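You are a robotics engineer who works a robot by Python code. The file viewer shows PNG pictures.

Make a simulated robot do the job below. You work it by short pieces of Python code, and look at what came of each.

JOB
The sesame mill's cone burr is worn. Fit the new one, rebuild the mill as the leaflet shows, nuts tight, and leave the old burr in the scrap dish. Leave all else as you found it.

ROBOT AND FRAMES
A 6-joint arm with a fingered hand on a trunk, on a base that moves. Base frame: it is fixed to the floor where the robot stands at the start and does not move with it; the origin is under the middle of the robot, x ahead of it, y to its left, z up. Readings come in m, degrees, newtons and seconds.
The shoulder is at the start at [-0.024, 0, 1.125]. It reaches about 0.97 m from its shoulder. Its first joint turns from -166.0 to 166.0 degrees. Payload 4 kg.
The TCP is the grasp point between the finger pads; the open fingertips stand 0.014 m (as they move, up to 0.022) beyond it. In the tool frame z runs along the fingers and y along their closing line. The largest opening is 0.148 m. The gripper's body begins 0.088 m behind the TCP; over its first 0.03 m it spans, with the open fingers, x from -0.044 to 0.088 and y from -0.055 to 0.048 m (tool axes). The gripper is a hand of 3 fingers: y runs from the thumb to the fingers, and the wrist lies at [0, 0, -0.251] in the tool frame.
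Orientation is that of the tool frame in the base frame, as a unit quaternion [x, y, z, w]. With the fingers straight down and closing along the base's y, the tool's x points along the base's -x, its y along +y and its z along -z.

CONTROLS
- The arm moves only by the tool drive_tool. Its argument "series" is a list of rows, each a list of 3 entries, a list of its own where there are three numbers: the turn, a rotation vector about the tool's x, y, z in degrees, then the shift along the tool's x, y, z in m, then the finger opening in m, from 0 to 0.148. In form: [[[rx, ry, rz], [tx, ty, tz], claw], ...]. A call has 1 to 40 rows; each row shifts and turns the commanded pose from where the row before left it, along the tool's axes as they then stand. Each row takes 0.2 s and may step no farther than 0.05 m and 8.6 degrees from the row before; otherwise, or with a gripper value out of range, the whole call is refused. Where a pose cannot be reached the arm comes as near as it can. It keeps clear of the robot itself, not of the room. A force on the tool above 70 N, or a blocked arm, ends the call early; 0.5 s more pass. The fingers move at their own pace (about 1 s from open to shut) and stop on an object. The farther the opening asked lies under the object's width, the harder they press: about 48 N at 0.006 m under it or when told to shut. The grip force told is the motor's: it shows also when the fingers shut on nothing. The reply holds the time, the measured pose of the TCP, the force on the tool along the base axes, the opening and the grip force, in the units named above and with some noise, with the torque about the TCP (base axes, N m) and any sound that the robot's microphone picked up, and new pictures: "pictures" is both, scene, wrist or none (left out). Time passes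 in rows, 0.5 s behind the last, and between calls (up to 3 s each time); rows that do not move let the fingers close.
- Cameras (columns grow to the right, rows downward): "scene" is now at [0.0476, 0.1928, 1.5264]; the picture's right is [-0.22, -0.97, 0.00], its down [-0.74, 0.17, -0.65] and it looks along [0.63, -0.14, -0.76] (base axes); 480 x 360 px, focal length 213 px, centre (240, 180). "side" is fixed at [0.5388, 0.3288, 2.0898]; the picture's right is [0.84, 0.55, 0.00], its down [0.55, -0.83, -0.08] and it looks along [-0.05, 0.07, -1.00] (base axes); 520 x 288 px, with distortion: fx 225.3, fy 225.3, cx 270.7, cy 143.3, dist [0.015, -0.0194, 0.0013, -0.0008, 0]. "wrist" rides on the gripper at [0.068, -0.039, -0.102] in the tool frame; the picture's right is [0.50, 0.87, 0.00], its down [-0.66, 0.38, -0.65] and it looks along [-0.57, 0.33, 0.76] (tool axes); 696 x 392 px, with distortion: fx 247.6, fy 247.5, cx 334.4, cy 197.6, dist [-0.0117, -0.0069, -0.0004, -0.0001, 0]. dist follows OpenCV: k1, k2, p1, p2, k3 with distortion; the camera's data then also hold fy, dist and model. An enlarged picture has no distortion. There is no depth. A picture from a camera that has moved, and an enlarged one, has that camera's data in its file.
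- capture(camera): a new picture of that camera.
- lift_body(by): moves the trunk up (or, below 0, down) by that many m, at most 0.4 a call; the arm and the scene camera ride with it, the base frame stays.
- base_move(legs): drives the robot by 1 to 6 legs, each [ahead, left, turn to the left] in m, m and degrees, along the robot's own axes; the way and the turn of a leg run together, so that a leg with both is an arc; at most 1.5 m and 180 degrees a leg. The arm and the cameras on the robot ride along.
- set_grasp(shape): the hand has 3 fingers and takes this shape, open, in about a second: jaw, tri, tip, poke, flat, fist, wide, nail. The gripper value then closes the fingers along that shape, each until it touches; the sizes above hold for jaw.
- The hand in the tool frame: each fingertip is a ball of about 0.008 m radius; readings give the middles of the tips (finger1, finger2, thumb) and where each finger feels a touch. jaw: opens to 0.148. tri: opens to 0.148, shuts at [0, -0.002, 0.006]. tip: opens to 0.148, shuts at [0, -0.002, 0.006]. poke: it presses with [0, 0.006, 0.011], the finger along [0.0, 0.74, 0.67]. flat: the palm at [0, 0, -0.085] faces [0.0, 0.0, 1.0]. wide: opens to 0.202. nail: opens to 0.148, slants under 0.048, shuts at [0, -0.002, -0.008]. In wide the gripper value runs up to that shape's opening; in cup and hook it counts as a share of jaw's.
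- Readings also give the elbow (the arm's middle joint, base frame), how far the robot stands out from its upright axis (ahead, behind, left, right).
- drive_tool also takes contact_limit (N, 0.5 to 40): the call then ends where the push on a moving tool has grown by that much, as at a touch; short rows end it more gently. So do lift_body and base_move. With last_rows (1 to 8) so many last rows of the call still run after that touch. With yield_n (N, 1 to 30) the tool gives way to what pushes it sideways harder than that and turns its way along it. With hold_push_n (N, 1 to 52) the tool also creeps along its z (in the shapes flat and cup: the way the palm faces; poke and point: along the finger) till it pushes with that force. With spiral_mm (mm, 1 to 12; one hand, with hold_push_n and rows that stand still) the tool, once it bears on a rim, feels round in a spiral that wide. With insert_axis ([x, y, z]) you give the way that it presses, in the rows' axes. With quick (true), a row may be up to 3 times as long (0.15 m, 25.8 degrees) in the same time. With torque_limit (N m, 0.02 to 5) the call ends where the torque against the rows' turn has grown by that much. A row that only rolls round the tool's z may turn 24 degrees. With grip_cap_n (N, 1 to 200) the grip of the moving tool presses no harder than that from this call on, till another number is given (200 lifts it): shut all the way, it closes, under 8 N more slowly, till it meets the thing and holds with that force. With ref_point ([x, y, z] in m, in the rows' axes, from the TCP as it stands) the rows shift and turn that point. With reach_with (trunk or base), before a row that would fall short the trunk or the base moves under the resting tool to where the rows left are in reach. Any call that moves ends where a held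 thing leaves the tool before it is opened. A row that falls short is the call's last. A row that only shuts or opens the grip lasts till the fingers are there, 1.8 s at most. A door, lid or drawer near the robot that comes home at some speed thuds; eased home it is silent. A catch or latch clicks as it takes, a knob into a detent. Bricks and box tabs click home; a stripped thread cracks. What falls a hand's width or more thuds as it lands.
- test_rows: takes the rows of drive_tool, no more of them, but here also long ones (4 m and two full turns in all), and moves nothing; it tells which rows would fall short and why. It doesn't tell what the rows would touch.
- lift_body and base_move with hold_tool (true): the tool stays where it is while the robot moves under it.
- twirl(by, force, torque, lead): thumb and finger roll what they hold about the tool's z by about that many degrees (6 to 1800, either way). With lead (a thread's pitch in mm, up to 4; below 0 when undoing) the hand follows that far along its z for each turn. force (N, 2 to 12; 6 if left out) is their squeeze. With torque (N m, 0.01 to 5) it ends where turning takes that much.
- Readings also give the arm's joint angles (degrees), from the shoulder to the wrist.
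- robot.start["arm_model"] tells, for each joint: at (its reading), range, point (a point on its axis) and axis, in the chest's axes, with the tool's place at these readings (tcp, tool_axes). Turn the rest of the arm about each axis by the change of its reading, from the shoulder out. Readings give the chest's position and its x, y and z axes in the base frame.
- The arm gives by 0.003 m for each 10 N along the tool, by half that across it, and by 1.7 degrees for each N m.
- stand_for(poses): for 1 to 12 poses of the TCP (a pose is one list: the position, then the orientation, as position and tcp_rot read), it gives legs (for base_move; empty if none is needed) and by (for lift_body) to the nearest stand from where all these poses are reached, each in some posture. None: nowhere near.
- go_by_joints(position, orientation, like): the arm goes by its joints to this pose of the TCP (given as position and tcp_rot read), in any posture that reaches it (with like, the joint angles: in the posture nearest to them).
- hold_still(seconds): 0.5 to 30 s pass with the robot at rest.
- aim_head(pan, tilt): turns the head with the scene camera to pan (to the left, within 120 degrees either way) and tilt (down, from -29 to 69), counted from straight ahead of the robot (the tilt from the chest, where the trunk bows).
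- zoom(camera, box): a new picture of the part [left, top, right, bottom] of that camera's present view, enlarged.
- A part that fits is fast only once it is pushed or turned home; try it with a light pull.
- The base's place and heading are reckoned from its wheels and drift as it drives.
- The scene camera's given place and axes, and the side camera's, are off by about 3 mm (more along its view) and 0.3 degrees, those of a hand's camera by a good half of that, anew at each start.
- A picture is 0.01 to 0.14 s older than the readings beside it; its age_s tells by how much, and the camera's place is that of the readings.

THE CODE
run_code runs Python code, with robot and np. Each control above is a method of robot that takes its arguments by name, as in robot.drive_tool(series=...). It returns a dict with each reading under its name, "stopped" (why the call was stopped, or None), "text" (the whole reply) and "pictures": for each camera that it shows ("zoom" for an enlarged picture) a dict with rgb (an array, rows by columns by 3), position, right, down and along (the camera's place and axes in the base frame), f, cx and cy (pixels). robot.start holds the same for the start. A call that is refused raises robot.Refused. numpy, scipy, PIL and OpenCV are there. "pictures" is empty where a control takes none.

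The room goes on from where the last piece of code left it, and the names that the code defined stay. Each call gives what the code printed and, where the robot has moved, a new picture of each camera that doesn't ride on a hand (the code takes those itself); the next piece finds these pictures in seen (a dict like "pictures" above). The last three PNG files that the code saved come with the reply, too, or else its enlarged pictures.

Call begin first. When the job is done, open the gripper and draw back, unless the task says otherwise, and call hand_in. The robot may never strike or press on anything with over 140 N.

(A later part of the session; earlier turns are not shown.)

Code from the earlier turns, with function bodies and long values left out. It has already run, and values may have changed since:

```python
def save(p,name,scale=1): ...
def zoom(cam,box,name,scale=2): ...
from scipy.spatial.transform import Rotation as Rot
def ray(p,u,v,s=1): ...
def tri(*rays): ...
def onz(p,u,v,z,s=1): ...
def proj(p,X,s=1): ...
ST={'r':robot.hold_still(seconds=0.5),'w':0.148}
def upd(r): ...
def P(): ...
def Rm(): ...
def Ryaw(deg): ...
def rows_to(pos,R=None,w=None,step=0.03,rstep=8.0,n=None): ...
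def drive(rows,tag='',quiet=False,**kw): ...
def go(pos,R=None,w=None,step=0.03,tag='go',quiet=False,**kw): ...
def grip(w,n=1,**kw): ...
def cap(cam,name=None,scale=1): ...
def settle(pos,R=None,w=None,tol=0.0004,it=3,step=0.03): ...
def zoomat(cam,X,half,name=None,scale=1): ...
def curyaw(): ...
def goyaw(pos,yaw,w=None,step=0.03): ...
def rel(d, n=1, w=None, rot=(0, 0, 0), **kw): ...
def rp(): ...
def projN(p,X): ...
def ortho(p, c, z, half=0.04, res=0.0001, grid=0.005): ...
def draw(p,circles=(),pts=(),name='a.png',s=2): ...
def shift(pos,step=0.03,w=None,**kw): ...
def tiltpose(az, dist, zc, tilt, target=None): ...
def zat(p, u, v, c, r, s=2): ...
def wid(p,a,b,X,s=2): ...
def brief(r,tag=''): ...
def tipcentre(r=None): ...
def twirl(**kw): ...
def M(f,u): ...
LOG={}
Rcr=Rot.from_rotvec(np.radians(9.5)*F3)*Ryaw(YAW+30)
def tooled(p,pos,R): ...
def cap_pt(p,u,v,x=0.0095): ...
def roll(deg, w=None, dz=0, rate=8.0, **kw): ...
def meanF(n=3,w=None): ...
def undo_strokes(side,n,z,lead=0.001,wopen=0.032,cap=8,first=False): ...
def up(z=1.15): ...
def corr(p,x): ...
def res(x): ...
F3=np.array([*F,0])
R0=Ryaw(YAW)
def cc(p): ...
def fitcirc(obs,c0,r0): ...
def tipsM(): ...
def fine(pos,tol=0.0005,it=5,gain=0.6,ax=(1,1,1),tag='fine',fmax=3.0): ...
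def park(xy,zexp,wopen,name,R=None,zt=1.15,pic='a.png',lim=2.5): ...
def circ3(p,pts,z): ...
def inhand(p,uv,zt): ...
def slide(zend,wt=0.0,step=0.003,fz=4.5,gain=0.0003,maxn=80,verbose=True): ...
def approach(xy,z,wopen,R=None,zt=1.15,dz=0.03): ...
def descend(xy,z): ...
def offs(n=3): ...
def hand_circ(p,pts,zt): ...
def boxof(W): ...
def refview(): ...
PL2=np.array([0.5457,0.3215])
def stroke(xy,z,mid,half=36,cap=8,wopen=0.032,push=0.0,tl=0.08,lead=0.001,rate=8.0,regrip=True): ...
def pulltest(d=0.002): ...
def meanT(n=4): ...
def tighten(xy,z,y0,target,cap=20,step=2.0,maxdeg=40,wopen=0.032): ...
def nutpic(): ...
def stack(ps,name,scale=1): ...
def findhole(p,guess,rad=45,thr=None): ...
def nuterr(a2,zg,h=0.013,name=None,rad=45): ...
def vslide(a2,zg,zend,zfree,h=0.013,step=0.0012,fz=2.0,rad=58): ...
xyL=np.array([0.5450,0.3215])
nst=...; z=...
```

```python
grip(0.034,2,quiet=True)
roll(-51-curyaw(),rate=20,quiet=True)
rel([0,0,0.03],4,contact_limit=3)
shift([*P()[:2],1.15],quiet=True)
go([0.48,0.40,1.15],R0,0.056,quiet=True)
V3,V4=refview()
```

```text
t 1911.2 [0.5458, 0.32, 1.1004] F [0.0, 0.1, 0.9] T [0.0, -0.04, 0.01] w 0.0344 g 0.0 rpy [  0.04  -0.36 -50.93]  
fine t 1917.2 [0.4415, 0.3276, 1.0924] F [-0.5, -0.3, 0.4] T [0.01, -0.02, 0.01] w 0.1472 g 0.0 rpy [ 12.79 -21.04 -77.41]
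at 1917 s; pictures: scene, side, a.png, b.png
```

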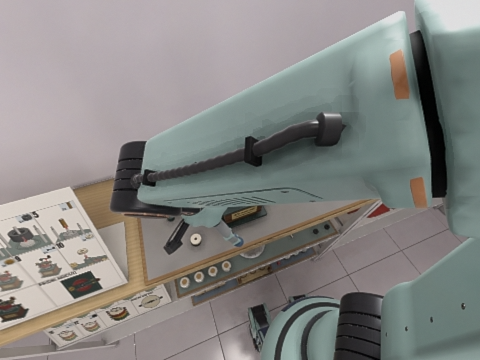

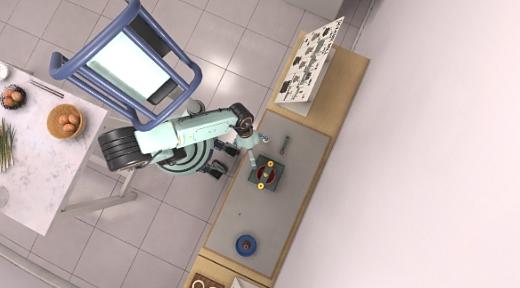

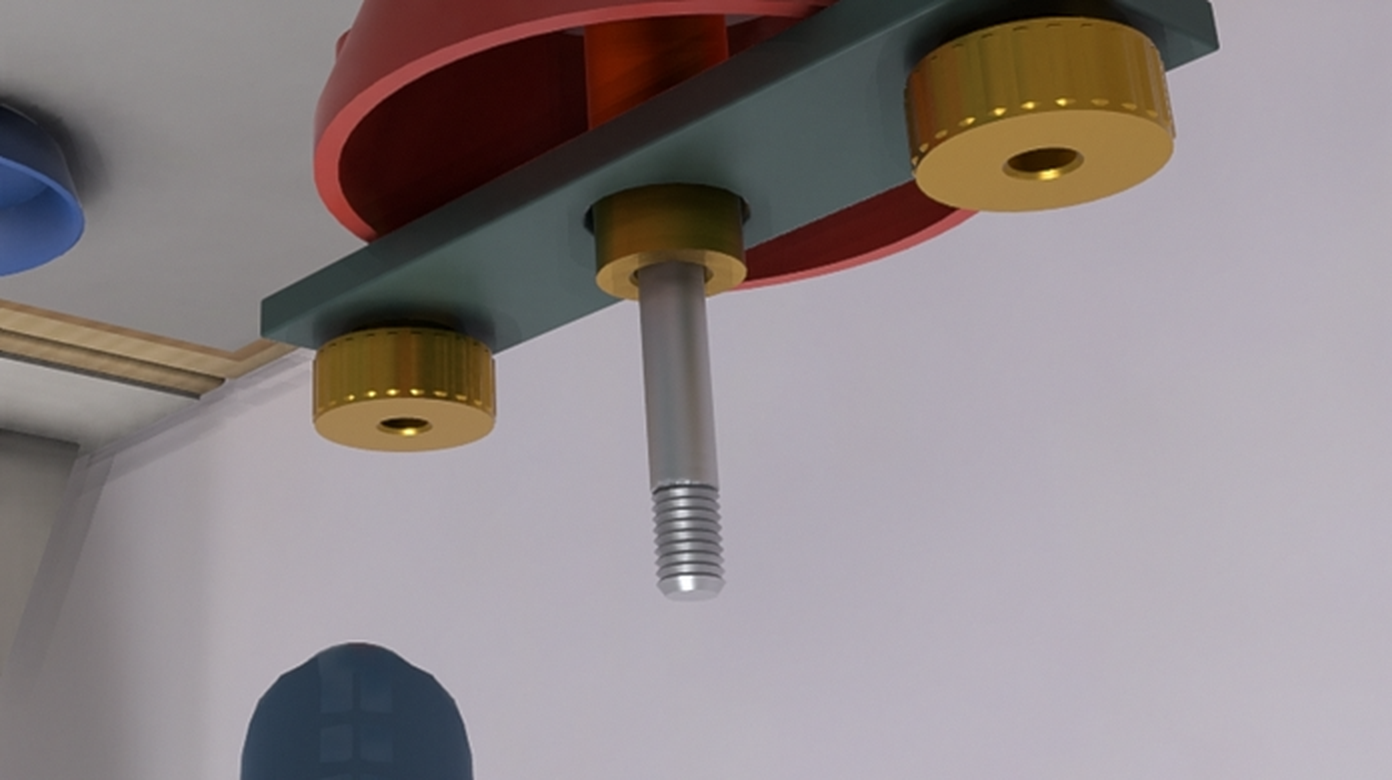

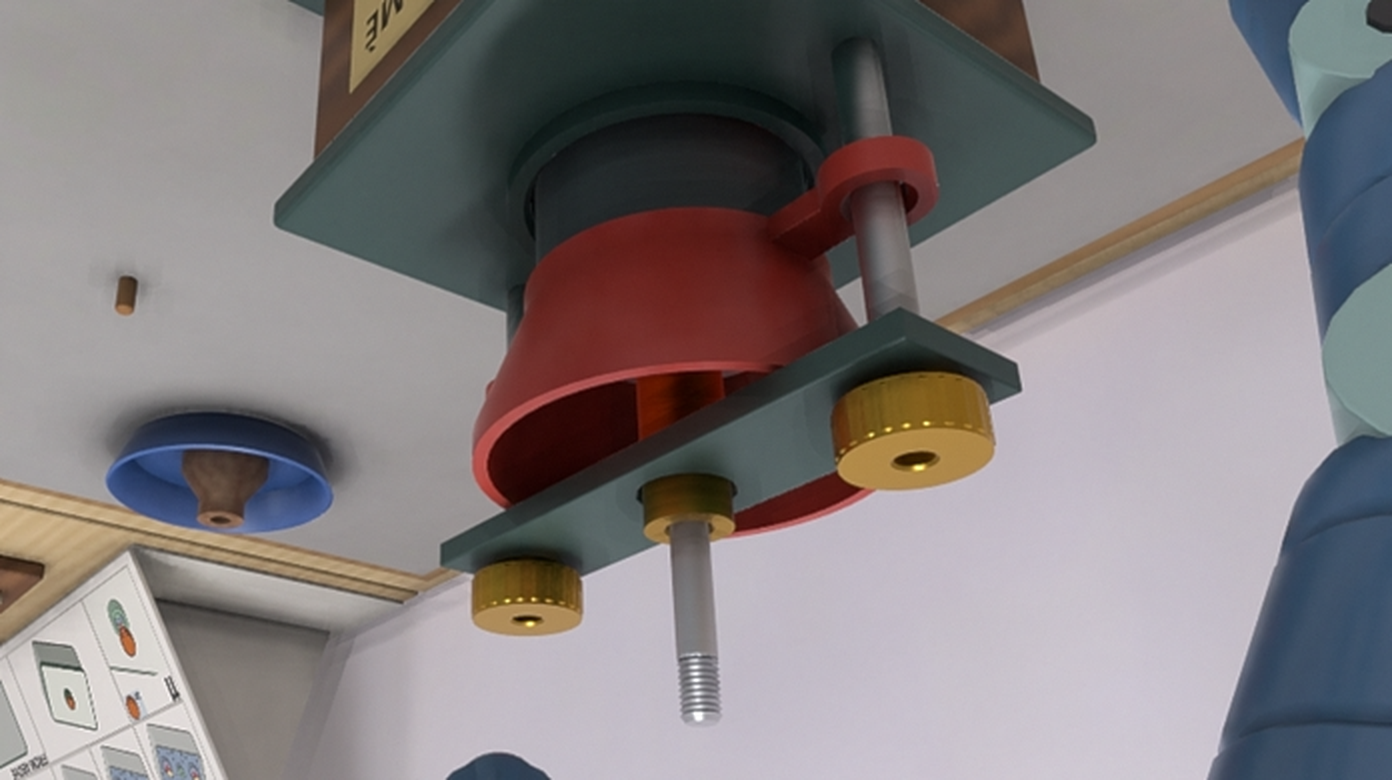

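```python
go([0.48,0.40,1.15],R0,0.040,quiet=True)
print(LOG['crank'],LOG['crank_grasp'])
pc=LOG['crank'][0]; Rc=LOG['crank'][1]
print((Rc*Rot.from_quat([0,1,0,0]).inv()).as_euler('xyz',degrees=True),(Rcr*Rot.from_quat([0,1,0,0]).inv()).as_euler('xyz',degrees=True))
zc=Rc.apply([0,0,1]); print(zc)
go([*(pc-zc*0.1)[:2],1.15],Rc,0.040,quiet=True)
shift(pc-zc*0.1,quiet=True); shift(pc-zc*0.045,quiet=True); go(pc-zc*0.035,Rc); fine(pc-zc*0.03)
pk=cap('wrist','a.png',2)
pk2=zoomat('wrist',pc,0.03,'c.png',2)
sk=zoomat('scene',pc+[0,-0.03,0],0.06,'b.png',2)
```

```text
(array([0.5468, 0.4829, 0.908 ]), Rotation.from_matrix(array([[-0.6193,  0.7849, -0.0182],
                            [ 0.7726,  0.6134,  0.1638],
                            [ 0.1397,  0.0874, -0.9863]]))) (array([0.5564, 0.2683, 1.079 ]), Rotation.from_matrix(array([[-0.6198,  0.7847, -0.0035],
                            [ 0.7847,  0.6198, -0.0027],
                            [ 0.0001, -0.0045, -1.    ]])))
[  5.0642   8.0319 -51.2829] [  4.7163   8.2559 -51.1594]
[-0.0182  0.1638 -0.9863]
go t 1922.6 [0.5479, 0.4767, 0.942] F [0.0, -0.5, 0.3] T [0.02, -0.01, -0.04] w 0.0392 g 0.0 rpy [  5.07   7.77 -51.14]  
fine t 1923.8 [0.5474, 0.4775, 0.9376] F [-0.2, -0.3, -0.2] T [-0.02, -0.03, 0.02] w 0.0392 g 0.1 rpy [  5.22   7.71 -51.13]
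at 1924 s; pictures: scene, side, a.png, c.png, b.png
```

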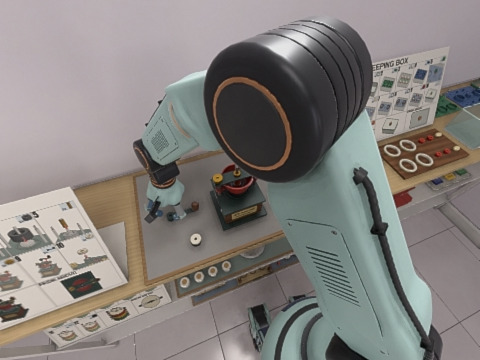

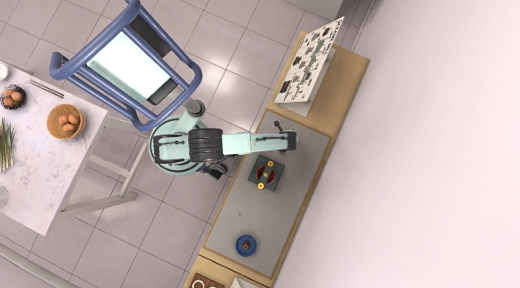

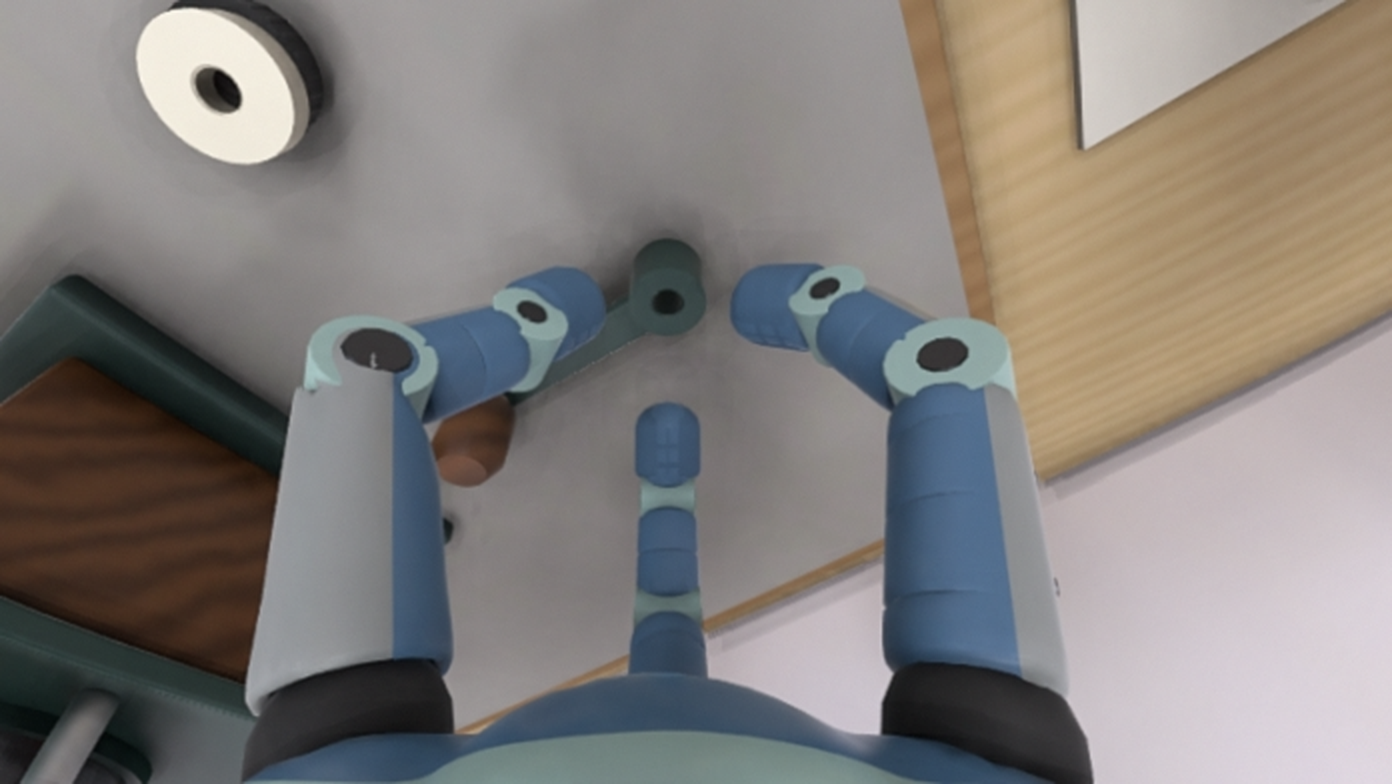

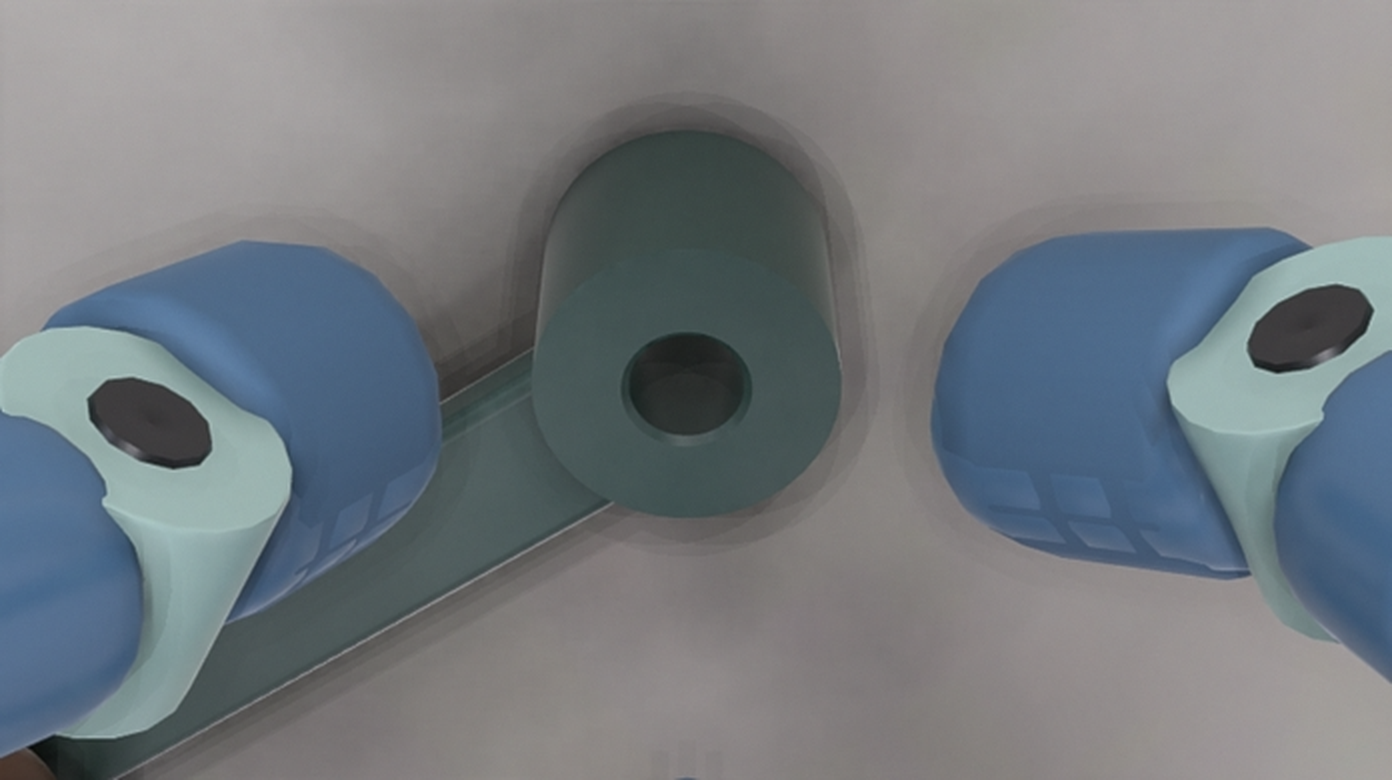

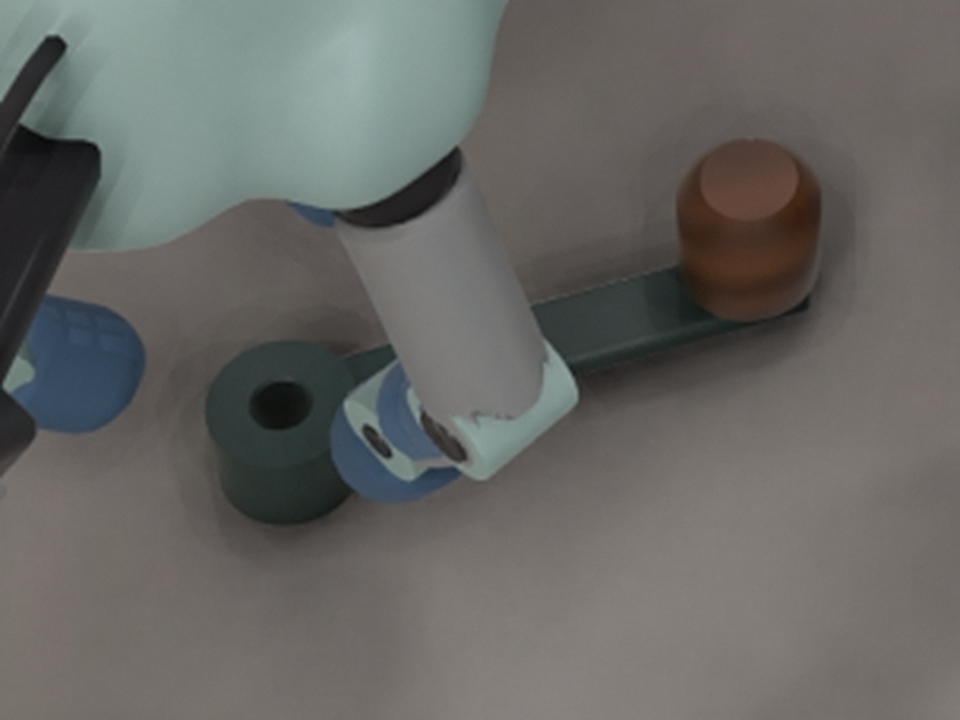

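```python
X,res=tri(ray(cc(pk2),687,388,2),ray(sk,281,405,2)); print(X,res)
Xh=onz(cc(pk2),687,388,0.9122,2); print(Xh, onz(sk,281,405,0.9122,2))
K,res=tri(ray(cc(pk),461,470,2),ray(sk,749,180,2)); print('knob top',K,res)
tg=Xh+zc*0.003; print(tg,pc)
r=shift(tg-zc*0.002,step=0.004,contact_limit=3)
fine(tg,it=6)
print(meanF())
grip(0.0,grip_cap_n=8)
grip(0.0,2,grip_cap_n=32)
print(meanF(),tipcentre(),ST['r']['fingertips'])
pk3=cap('wrist','a.png',2)
sk3=zoomat('scene',pc+[0,-0.03,0],0.06,'b.png',2)
```

```text
[0.5422 0.484  0.9144] [0.0009, 0.0009]
[0.5444 0.4838 0.9122] [0.5424 0.4845 0.9122]
knob top [0.5607 0.4037 0.9262] [0.0003, 0.0003]
[0.5443 0.4843 0.9092] [0.5468 0.4829 0.908 ]
 t 1925.7 [0.5452, 0.4845, 0.9118] F [-0.6, 0.7, 1.2] T [-0.01, 0.05, -0.01] w 0.0392 g 0.1 rpy [  5.12   7.66 -51.14]  
fine t 1928.4 [0.5443, 0.4845, 0.9098] F [-0.2, -1.1, 0.9] T [-0.03, 0.01, 0.01] w 0.0392 g 0.1 rpy [  5.16   7.83 -51.29]  
[ 0.06 -0.04  0.3 ]
grip t 1930.8 [0.5445, 0.4841, 0.9093] F [-0.3, -0.3, 0.1] T [0.01, -0.02, 0.01] w 0.0201 g 5.5 rpy [  5.16   7.83 -51.29]  {'mean force': [0.05, 0.25, 0.17], 'touch': [[0.011, 0.0056, 0.0063], [-0.0098, 0.0036, 0.0057], [0.0002, -0.0121, 0.0065]]}
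grip t 1931.6 [0.5445, 0.4841, 0.9092] F [-0.4, -0.2, 0.3] T [0.01, -0.03, 0.02] w 0.0197 g 22.6 rpy [  5.01   7.88 -51.29]  {'mean force': [-0.24, 0.33, 0.26], 'touch': [[0.0096, 0.0047, 0.005], [-0.01, 0.0055, 0.0046], [0.0, -0.0118, 0.0048]]}
[-0.39  0.19 -0.01] (array([ 0.0002, -0.0012,  0.0051]), np.float64(0.016566013879443977), array([0.5433, 0.4843, 0.9042])) [[0.0141, 0.0078, 0.0054], [-0.0138, 0.0076, 0.0049], [0.0002, -0.0178, 0.0051]]
at 1932 s; pictures: scene, side, a.png, b.png
```

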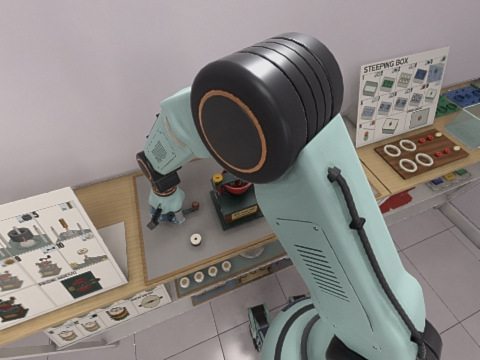

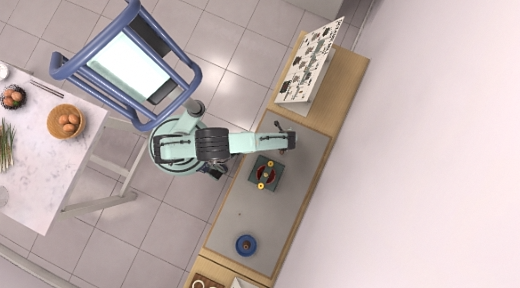

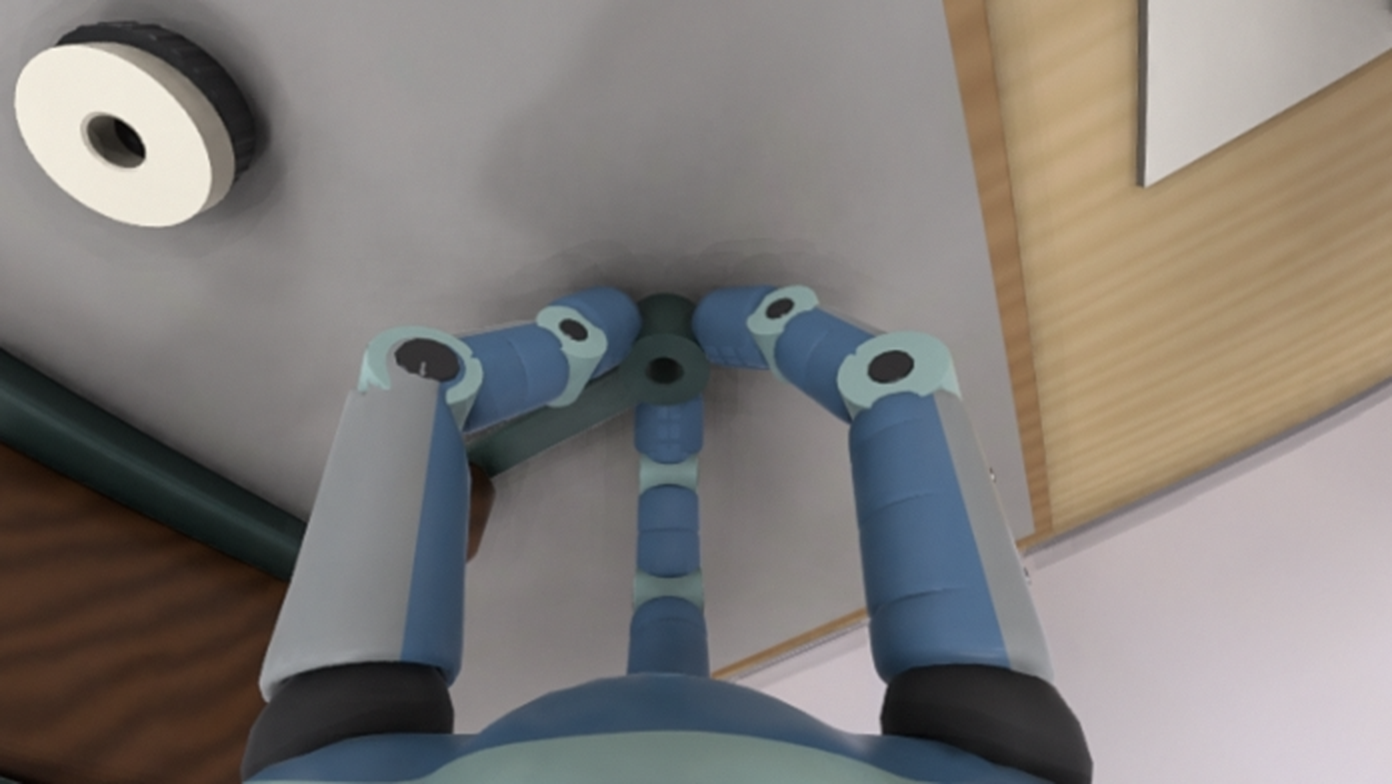

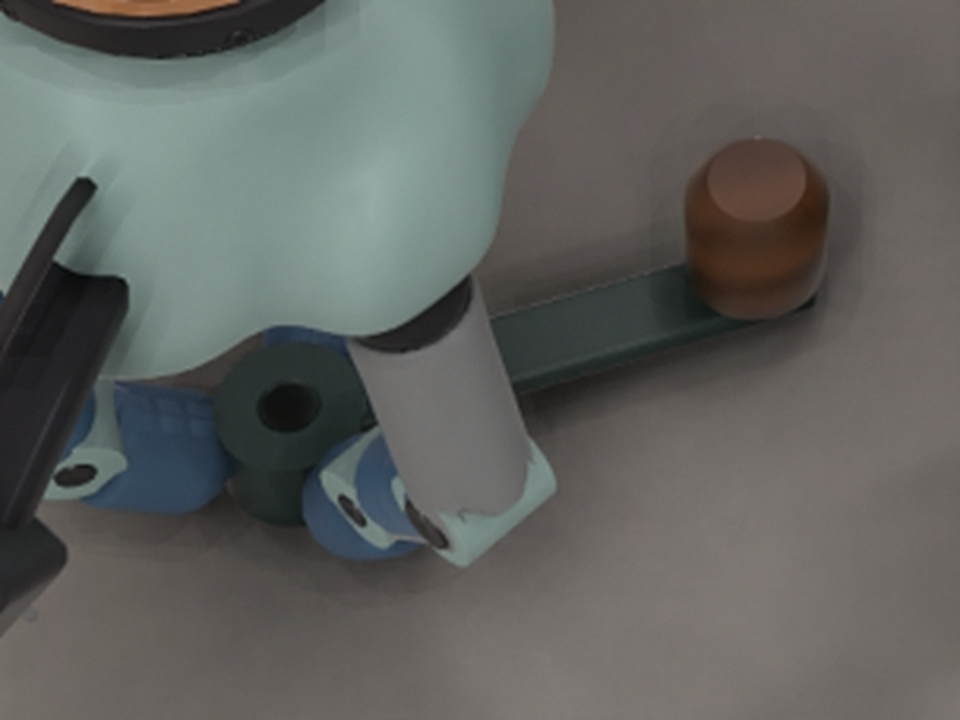

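```python
aS=np.array([0.5525,0.2693,1.0992])
rel([0,0,0.02],3)
print(meanF(),ST['r']['ft_torque'],ST['r']['grip_force'])
go([*P()[:2],0.99],Ryaw(-54.5),step=0.02,quiet=True)
shift([*P()[:2],1.15],step=0.03,quiet=True)
go([0.5548,0.2683,1.15],Ryaw(-54.5),step=0.025)
fine([0.5548,0.2683,1.14],tol=0.001,it=2)
pk4=cap('wrist','a.png',2)
pk5=zoomat('wrist',[0.554,0.2685,1.12],0.03,'c.png',2)
sk4=zoomat('scene',[0.56,0.24,1.13],0.06,'b.png',2)
```

```text
t 1933.3 [0.5448, 0.4831, 0.9287] F [-0.4, -0.5, -2.2] T [0.02, 0.0, -0.02] w 0.0197 g 32.1 rpy [  5.21   7.98 -51.38]  {'touch': [[0.0107, 0.0035, 0.0052], [-0.0095, 0.0046, 0.0055], [0.0001, -0.012, 0.0046]]}
[-0.06  0.26 -1.19] [0.04, 0.01, 0.0] 31.6
go t 1939.1 [0.5563, 0.2699, 1.1517] F [0.3, 0.7, -1.2] T [0.06, 0.04, 0.03] w 0.0204 g 32.2 rpy [ -0.     0.26 -54.62]  {'touch': [[0.0106, 0.0035, 0.0049], [-0.0104, 0.0043, 0.0051], [0.0, -0.0132, 0.005]]}
fine t 1940.1 [0.5552, 0.2676, 1.141] F [0.0, -0.4, -1.8] T [0.07, 0.04, 0.0] w 0.0204 g 32.0 rpy [ -0.11   0.2  -54.62]  {'touch': [[0.0108, 0.004, 0.0054], [-0.0094, 0.0044, 0.0058], [0.0005, -0.0135, 0.0052]]}
at 1940 s; pictures: scene, side, a.png, c.png, b.png
```

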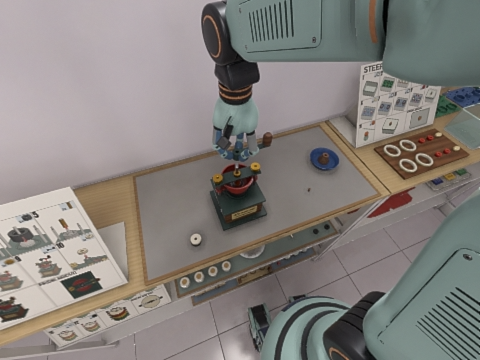

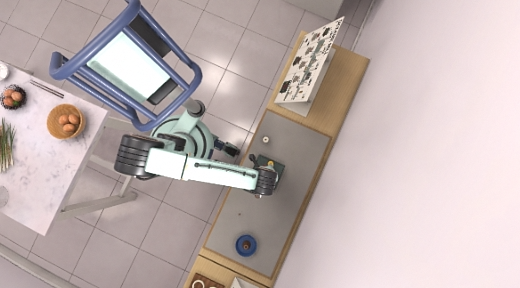

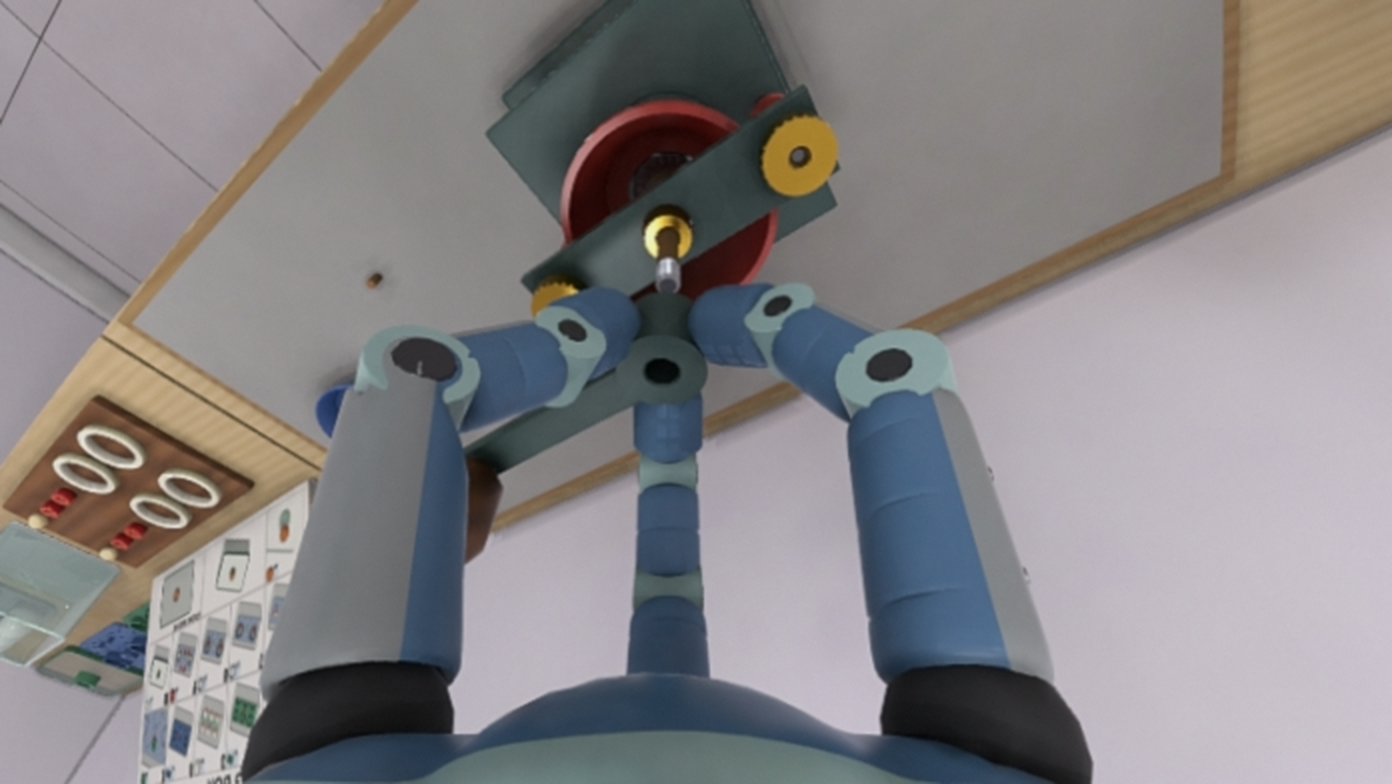

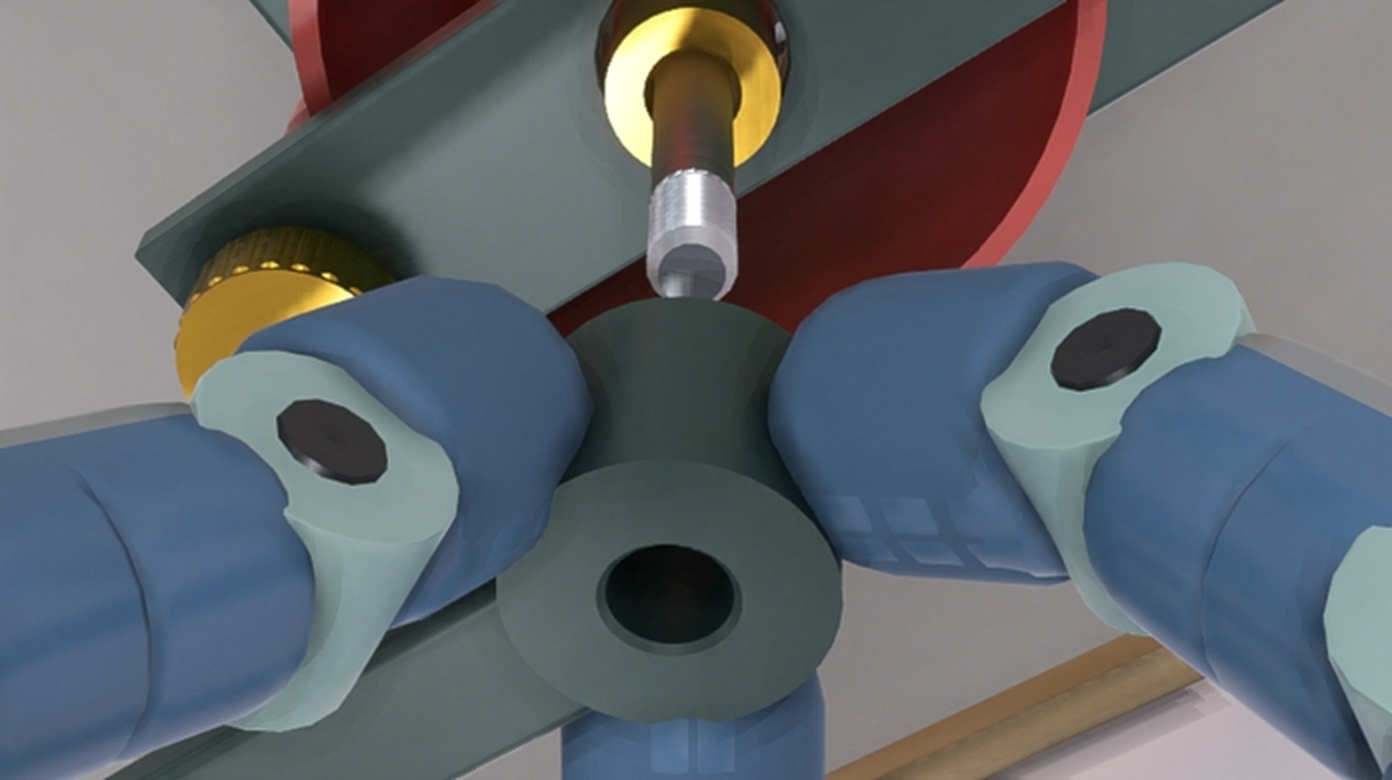

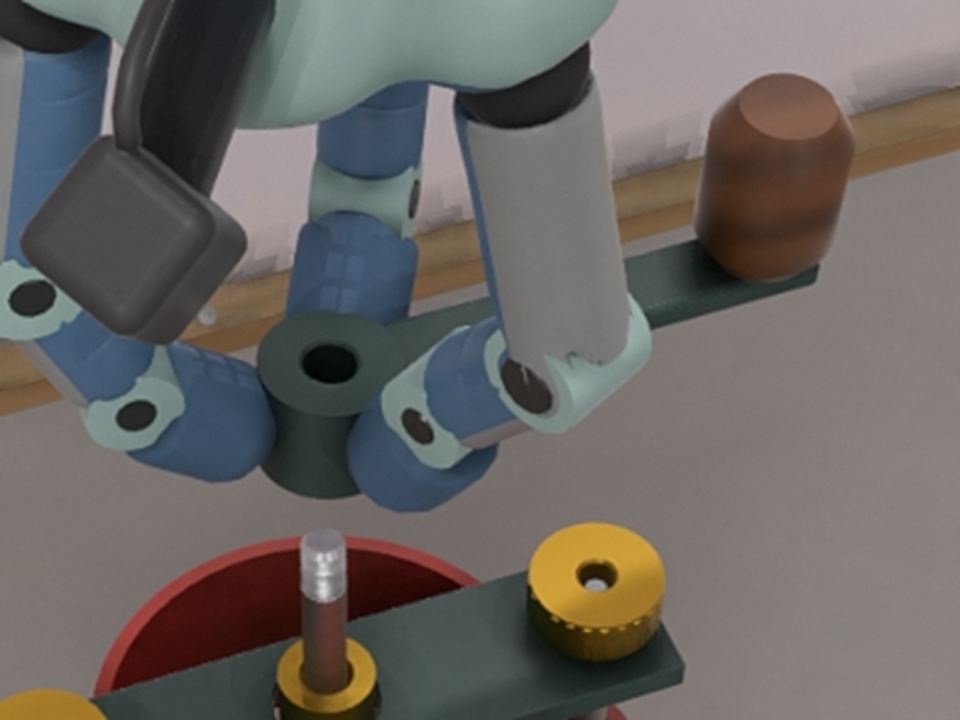

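```python
zt=P()[2]+0.003
hub=onz(cc(pk5),669,598,zt,2); sp=onz(cc(pk5),692,272,1.0992,2); print('wrist hub',hub,'sp',sp,sp-hub)
hub2=onz(sk4,330,362,zt,2); sp2=onz(sk4,323,541,1.0992,2); print('scene hub',hub2,'sp',sp2,sp2-hub2)
print(tri(ray(cc(pk5),669,598,2),ray(sk4,330,362,2)),tri(ray(cc(pk5),692,272,2),ray(sk4,323,541,2)))
J=onz(cc(pk4),500,472,zt-0.004,2); print('J',J,np.linalg.norm((J-hub)[:2]))
for dz in (0,0.001,0.002,0.003): print(dz,proj(cc(pk4),J+[0,0,dz])*2)
# bottom circle fit from scene silhouette
def circ_pts(c,r,n=200):
    t=np.linspace(0,2*np.pi,n); return np.c_[c[0]+r*np.cos(t),c[1]+r*np.sin(t),np.full(n,c[2])]
for pic,h,nm in ((cc(pk5),hub,'w'),(sk4,hub2,'s')):
    for dz in (0,-0.0208):
        uv=np.array([proj(pic,x) for x in circ_pts(h+[0,0,dz],0.0115)])*2+0.5
        print(nm,dz,'x',uv[:,0].min().round(),uv[:,0].max().round(),'y',uv[:,1].min().round(),uv[:,1].max().round(),'apex',uv[uv[:,1].argmin()].round(),uv[uv[:,1].argmax()].round())
for zk in (0.020,0.023,0.0253): 
    K2=onz(sk4,789,106,zt+zk,2); d=K2-hub2; print(zk,np.linalg.norm(d),np.degrees(np.arctan2(d[1],d[0])))
```

```text
wrist hub [0.5537 0.2664 1.144 ] sp [0.5537 0.268  1.0992] [-0.      0.0016 -0.0448]
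scene hub [0.5525 0.2674 1.144 ] sp [0.5522 0.2691 1.0992] [-0.0003  0.0018 -0.0448]
(array([0.5532, 0.2669, 1.144 ]), [0.0006, 0.0006]) (array([0.5548, 0.2681, 1.0964]), [0.0007, 0.0007])
J [0.5713 0.2005 1.14  ] 0.0682620236063233
0 [499.4579 471.5344]
0.001 [498.6464 473.9332]
0.002 [497.8272 476.3548]
0.003 [497.0003 478.7997]
w 0 x 500.0 838.0 y 456.0 724.0 apex [666. 456.] [669. 724.]
w -0.0208 x 522.0 822.0 y 297.0 552.0 apex [670. 297.] [672. 552.]
s 0 x 259.0 401.0 y 310.0 416.0 apex [331. 310.] [330. 416.]
s -0.0208 x 263.0 400.0 y 396.0 500.0 apex [333. 396.] [331. 500.]
0.02 0.08626173839580521 -75.13910069497506
0.023 0.08514781043538208 -76.96839182145615
0.0253 0.08444222050519265 -78.42904414125833
at 1940 s; pictures: none, as the robot has not moved
```

```python
Rk=Rot.from_rotvec(np.radians(-2.4)*F3)*Ryaw(-57)
go([0.5550,0.2690,1.128],Rk,step=0.01)
aS=sp2.copy(); zgK=0.0178
for i in range(5):
    e,b=nuterr(aS,zgK,h=0.0208,name='a.png',rad=52); print(P(),e,b)
    dz=max(1.1205-P()[2],-0.004)
    if np.linalg.norm(e)<0.0006 and abs(dz)<0.001: break
    rel([*(e*0.7),dz],1,quiet=True)
brief(ST['r'])
pk5=zoomat('wrist',[0.554,0.2685,1.11],0.03,'c.png',2)
sk4=zoomat('scene',[0.56,0.24,1.12],0.06,'b.png',2)
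```

```text
go t 1940.9 [0.5542, 0.2682, 1.1283] F [-0.1, -0.1, -1.7] T [0.04, 0.04, -0.01] w 0.0204 g 31.9 rpy [ -1.05  -2.65 -56.75]  {'touch': [[0.0097, 0.0041, 0.0049], [-0.0096, 0.0035, 0.0053], [-0.0005, -0.0128, 0.0045]]}
[0.5542 0.2682 1.1283] [-0.      0.0004] (np.int64(1871), np.float64(243.6691608765366), np.float64(178.69374665954035))
[0.5543 0.2684 1.1249] [0.0005 0.0003] (np.int64(1847), np.float64(244.48023822414726), np.float64(180.18516513264754))
[0.5549 0.2697 1.1209] [-0.0001 -0.0008] (np.int64(1831), np.float64(237.76187875477882), np.float64(179.58547241944294))
[0.555  0.2698 1.1206] [-0.0001 -0.0008] (np.int64(1836), np.float64(237.3747276688453), np.float64(180.67047930283223))
[0.5539 0.2678 1.1201] [-0.0001  0.0013] (np.int64(1852), np.float64(248.88984881209504), np.float64(181.12634989200865))
 t 1943.2 [0.5542, 0.2684, 1.1198] F [-0.2, 0.1, -0.6] T [0.07, 0.0, 0.03] w 0.0208 g 32.2 rpy [ -0.94  -2.59 -56.85]  {'touch': [[0.0101, 0.0042, 0.0042], [-0.0096, 0.0046, 0.0049], [-0.0003, -0.0132, 0.0049]]}
at 1943 s; pictures: scene, side, a.png, c.png, b.png
```

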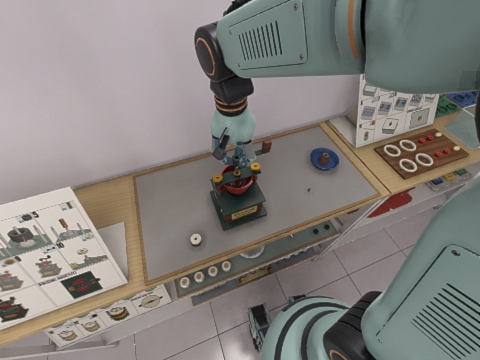

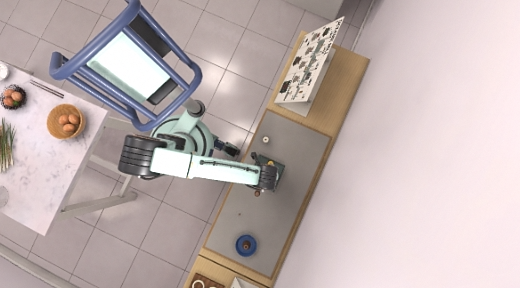

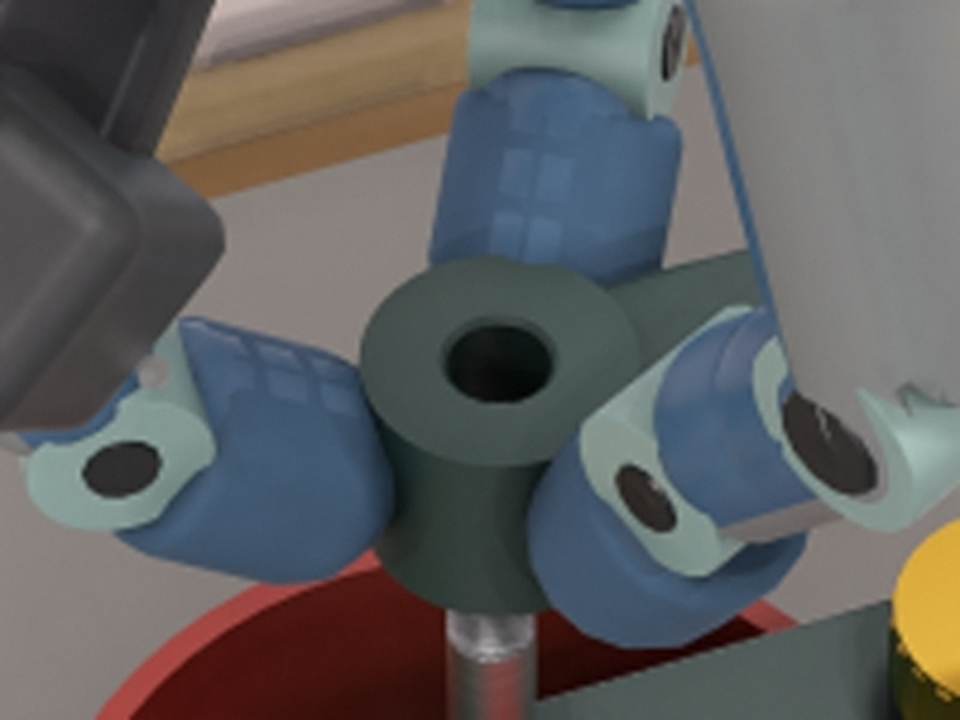

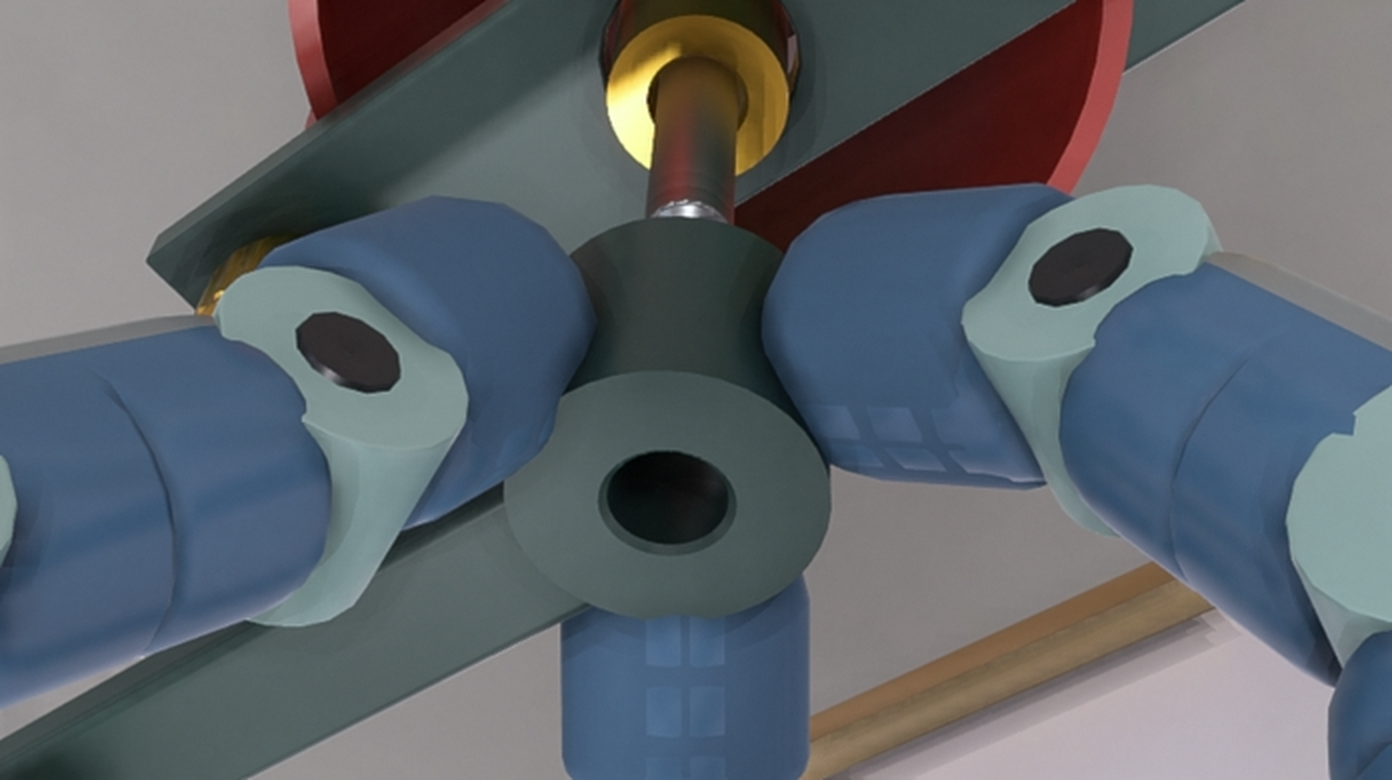

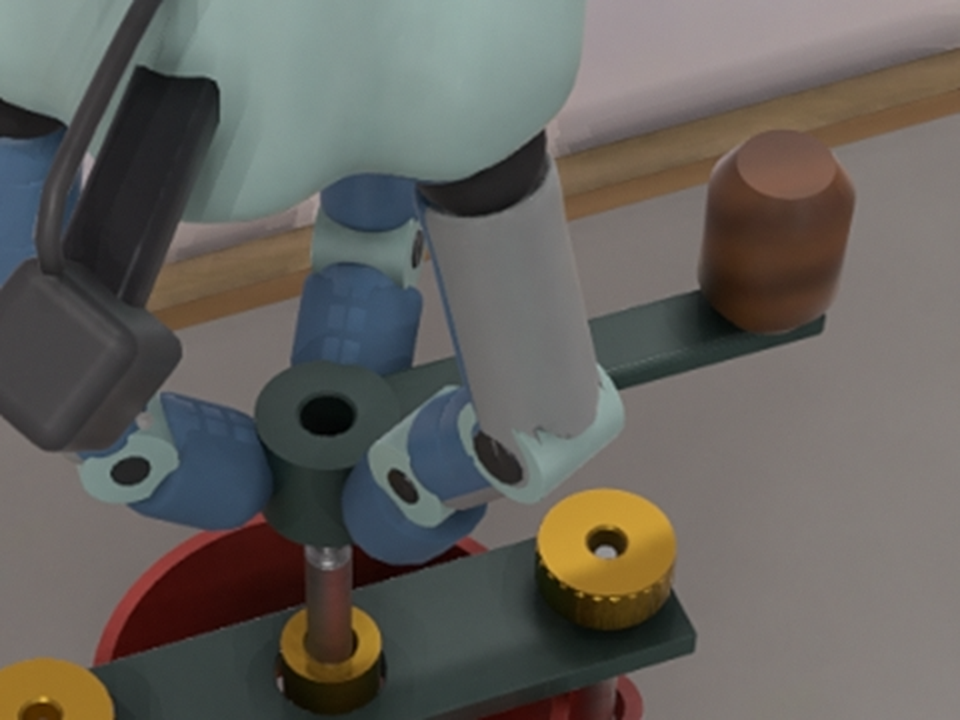

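```python
c=vslide(aS,zgK,1.111,1.115,h=0.0208,step=0.0015,fz=1.5,rad=52)
if not c: c=slide(1.076,wt=1.2,step=0.003,fz=4.0)
brief(ST['r'])
pk5=zoomat('wrist',P(),0.03,'a.png',2)
sk4=zoomat('scene',[0.56,0.24,1.09],0.06,'b.png',2)
```

```text
[-0.      0.0004] [0.5546, 0.2682, 1.1186] [-0.14  0.27 -1.22]
[0.0001 0.0001] [0.5557, 0.2712, 1.1168] [ 0.29  0.23 -1.29]
[-0.0004 -0.0008] [0.5554, 0.2702, 1.1163] [ 0.03 -0.08 -1.51]
[ 0.0008 -0.0005] [0.5554, 0.2702, 1.1163] [-0.02 -0.03 -0.88]
[ 0.0009 -0.0005] [0.5562, 0.2701, 1.1171] [ 0.11 -0.02 -1.1 ]
[-0.0002 -0.0004] [0.5566, 0.2686, 1.1147] [ 0.05  0.18 -0.96]
[-0.  0.] [0.5549, 0.2688, 1.1132] [-0.3   0.05 -1.27]
[-0.  0.] [0.5564, 0.2691, 1.1117] [-0.55  0.24 -0.93]
[0. 0.] [0.5548, 0.269, 1.1103] [-0.2   0.03 -1.67]
[0.5552, 0.2691, 1.1064] [ 0.01  0.37 -0.67] 
[0.5559, 0.2692, 1.1038] [-1.33  1.11 -0.6 ] 
[0.5563, 0.2685, 1.1007] [-0.57  0.33 -1.09] 
[0.5555, 0.2694, 1.0981] [-0.26  0.59 -1.19] 
[0.5552, 0.2697, 1.0953] [ 0.12  0.17 -1.2 ] 
[0.5551, 0.2692, 1.093] [ 0.03  0.05 -1.28] 
[0.555, 0.2686, 1.0883] [-0.52  0.04 -1.15] 
[0.5544, 0.2687, 1.0847] [ 0.14  0.23 -1.48] 
[0.5548, 0.2689, 1.0824] [-0.36 -0.06 -1.1 ] 
[0.5551, 0.2694, 1.0802] [ 0.08 -0.17 -1.46] 
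[0.5555, 0.2698, 1.077] [-0.46 -0.17  1.27] 
[0.5554, 0.2698, 1.0769] [0.1  0.22 2.65] 
[0.5559, 0.2697, 1.0767] [-1.25  0.16  4.94] 
contact [0.5559 0.2697 1.0767] [-1.25  0.16  4.94]
 t 1963.9 [0.5559, 0.2697, 1.0767] F [-0.6, 0.3, 2.9] T [0.09, -0.02, 0.0] w 0.0217 g 32.3 rpy [ -1.15  -2.45 -56.85]  {'mean force': [-1.25, 0.16, 4.94], 'touch': [[0.0116, 0.0028, 0.0052], [-0.0102, 0.0033, 0.0055], [0.0004, -0.0133, 0.0039]]}
at 1964 s; pictures: scene, side, a.png, b.png
```

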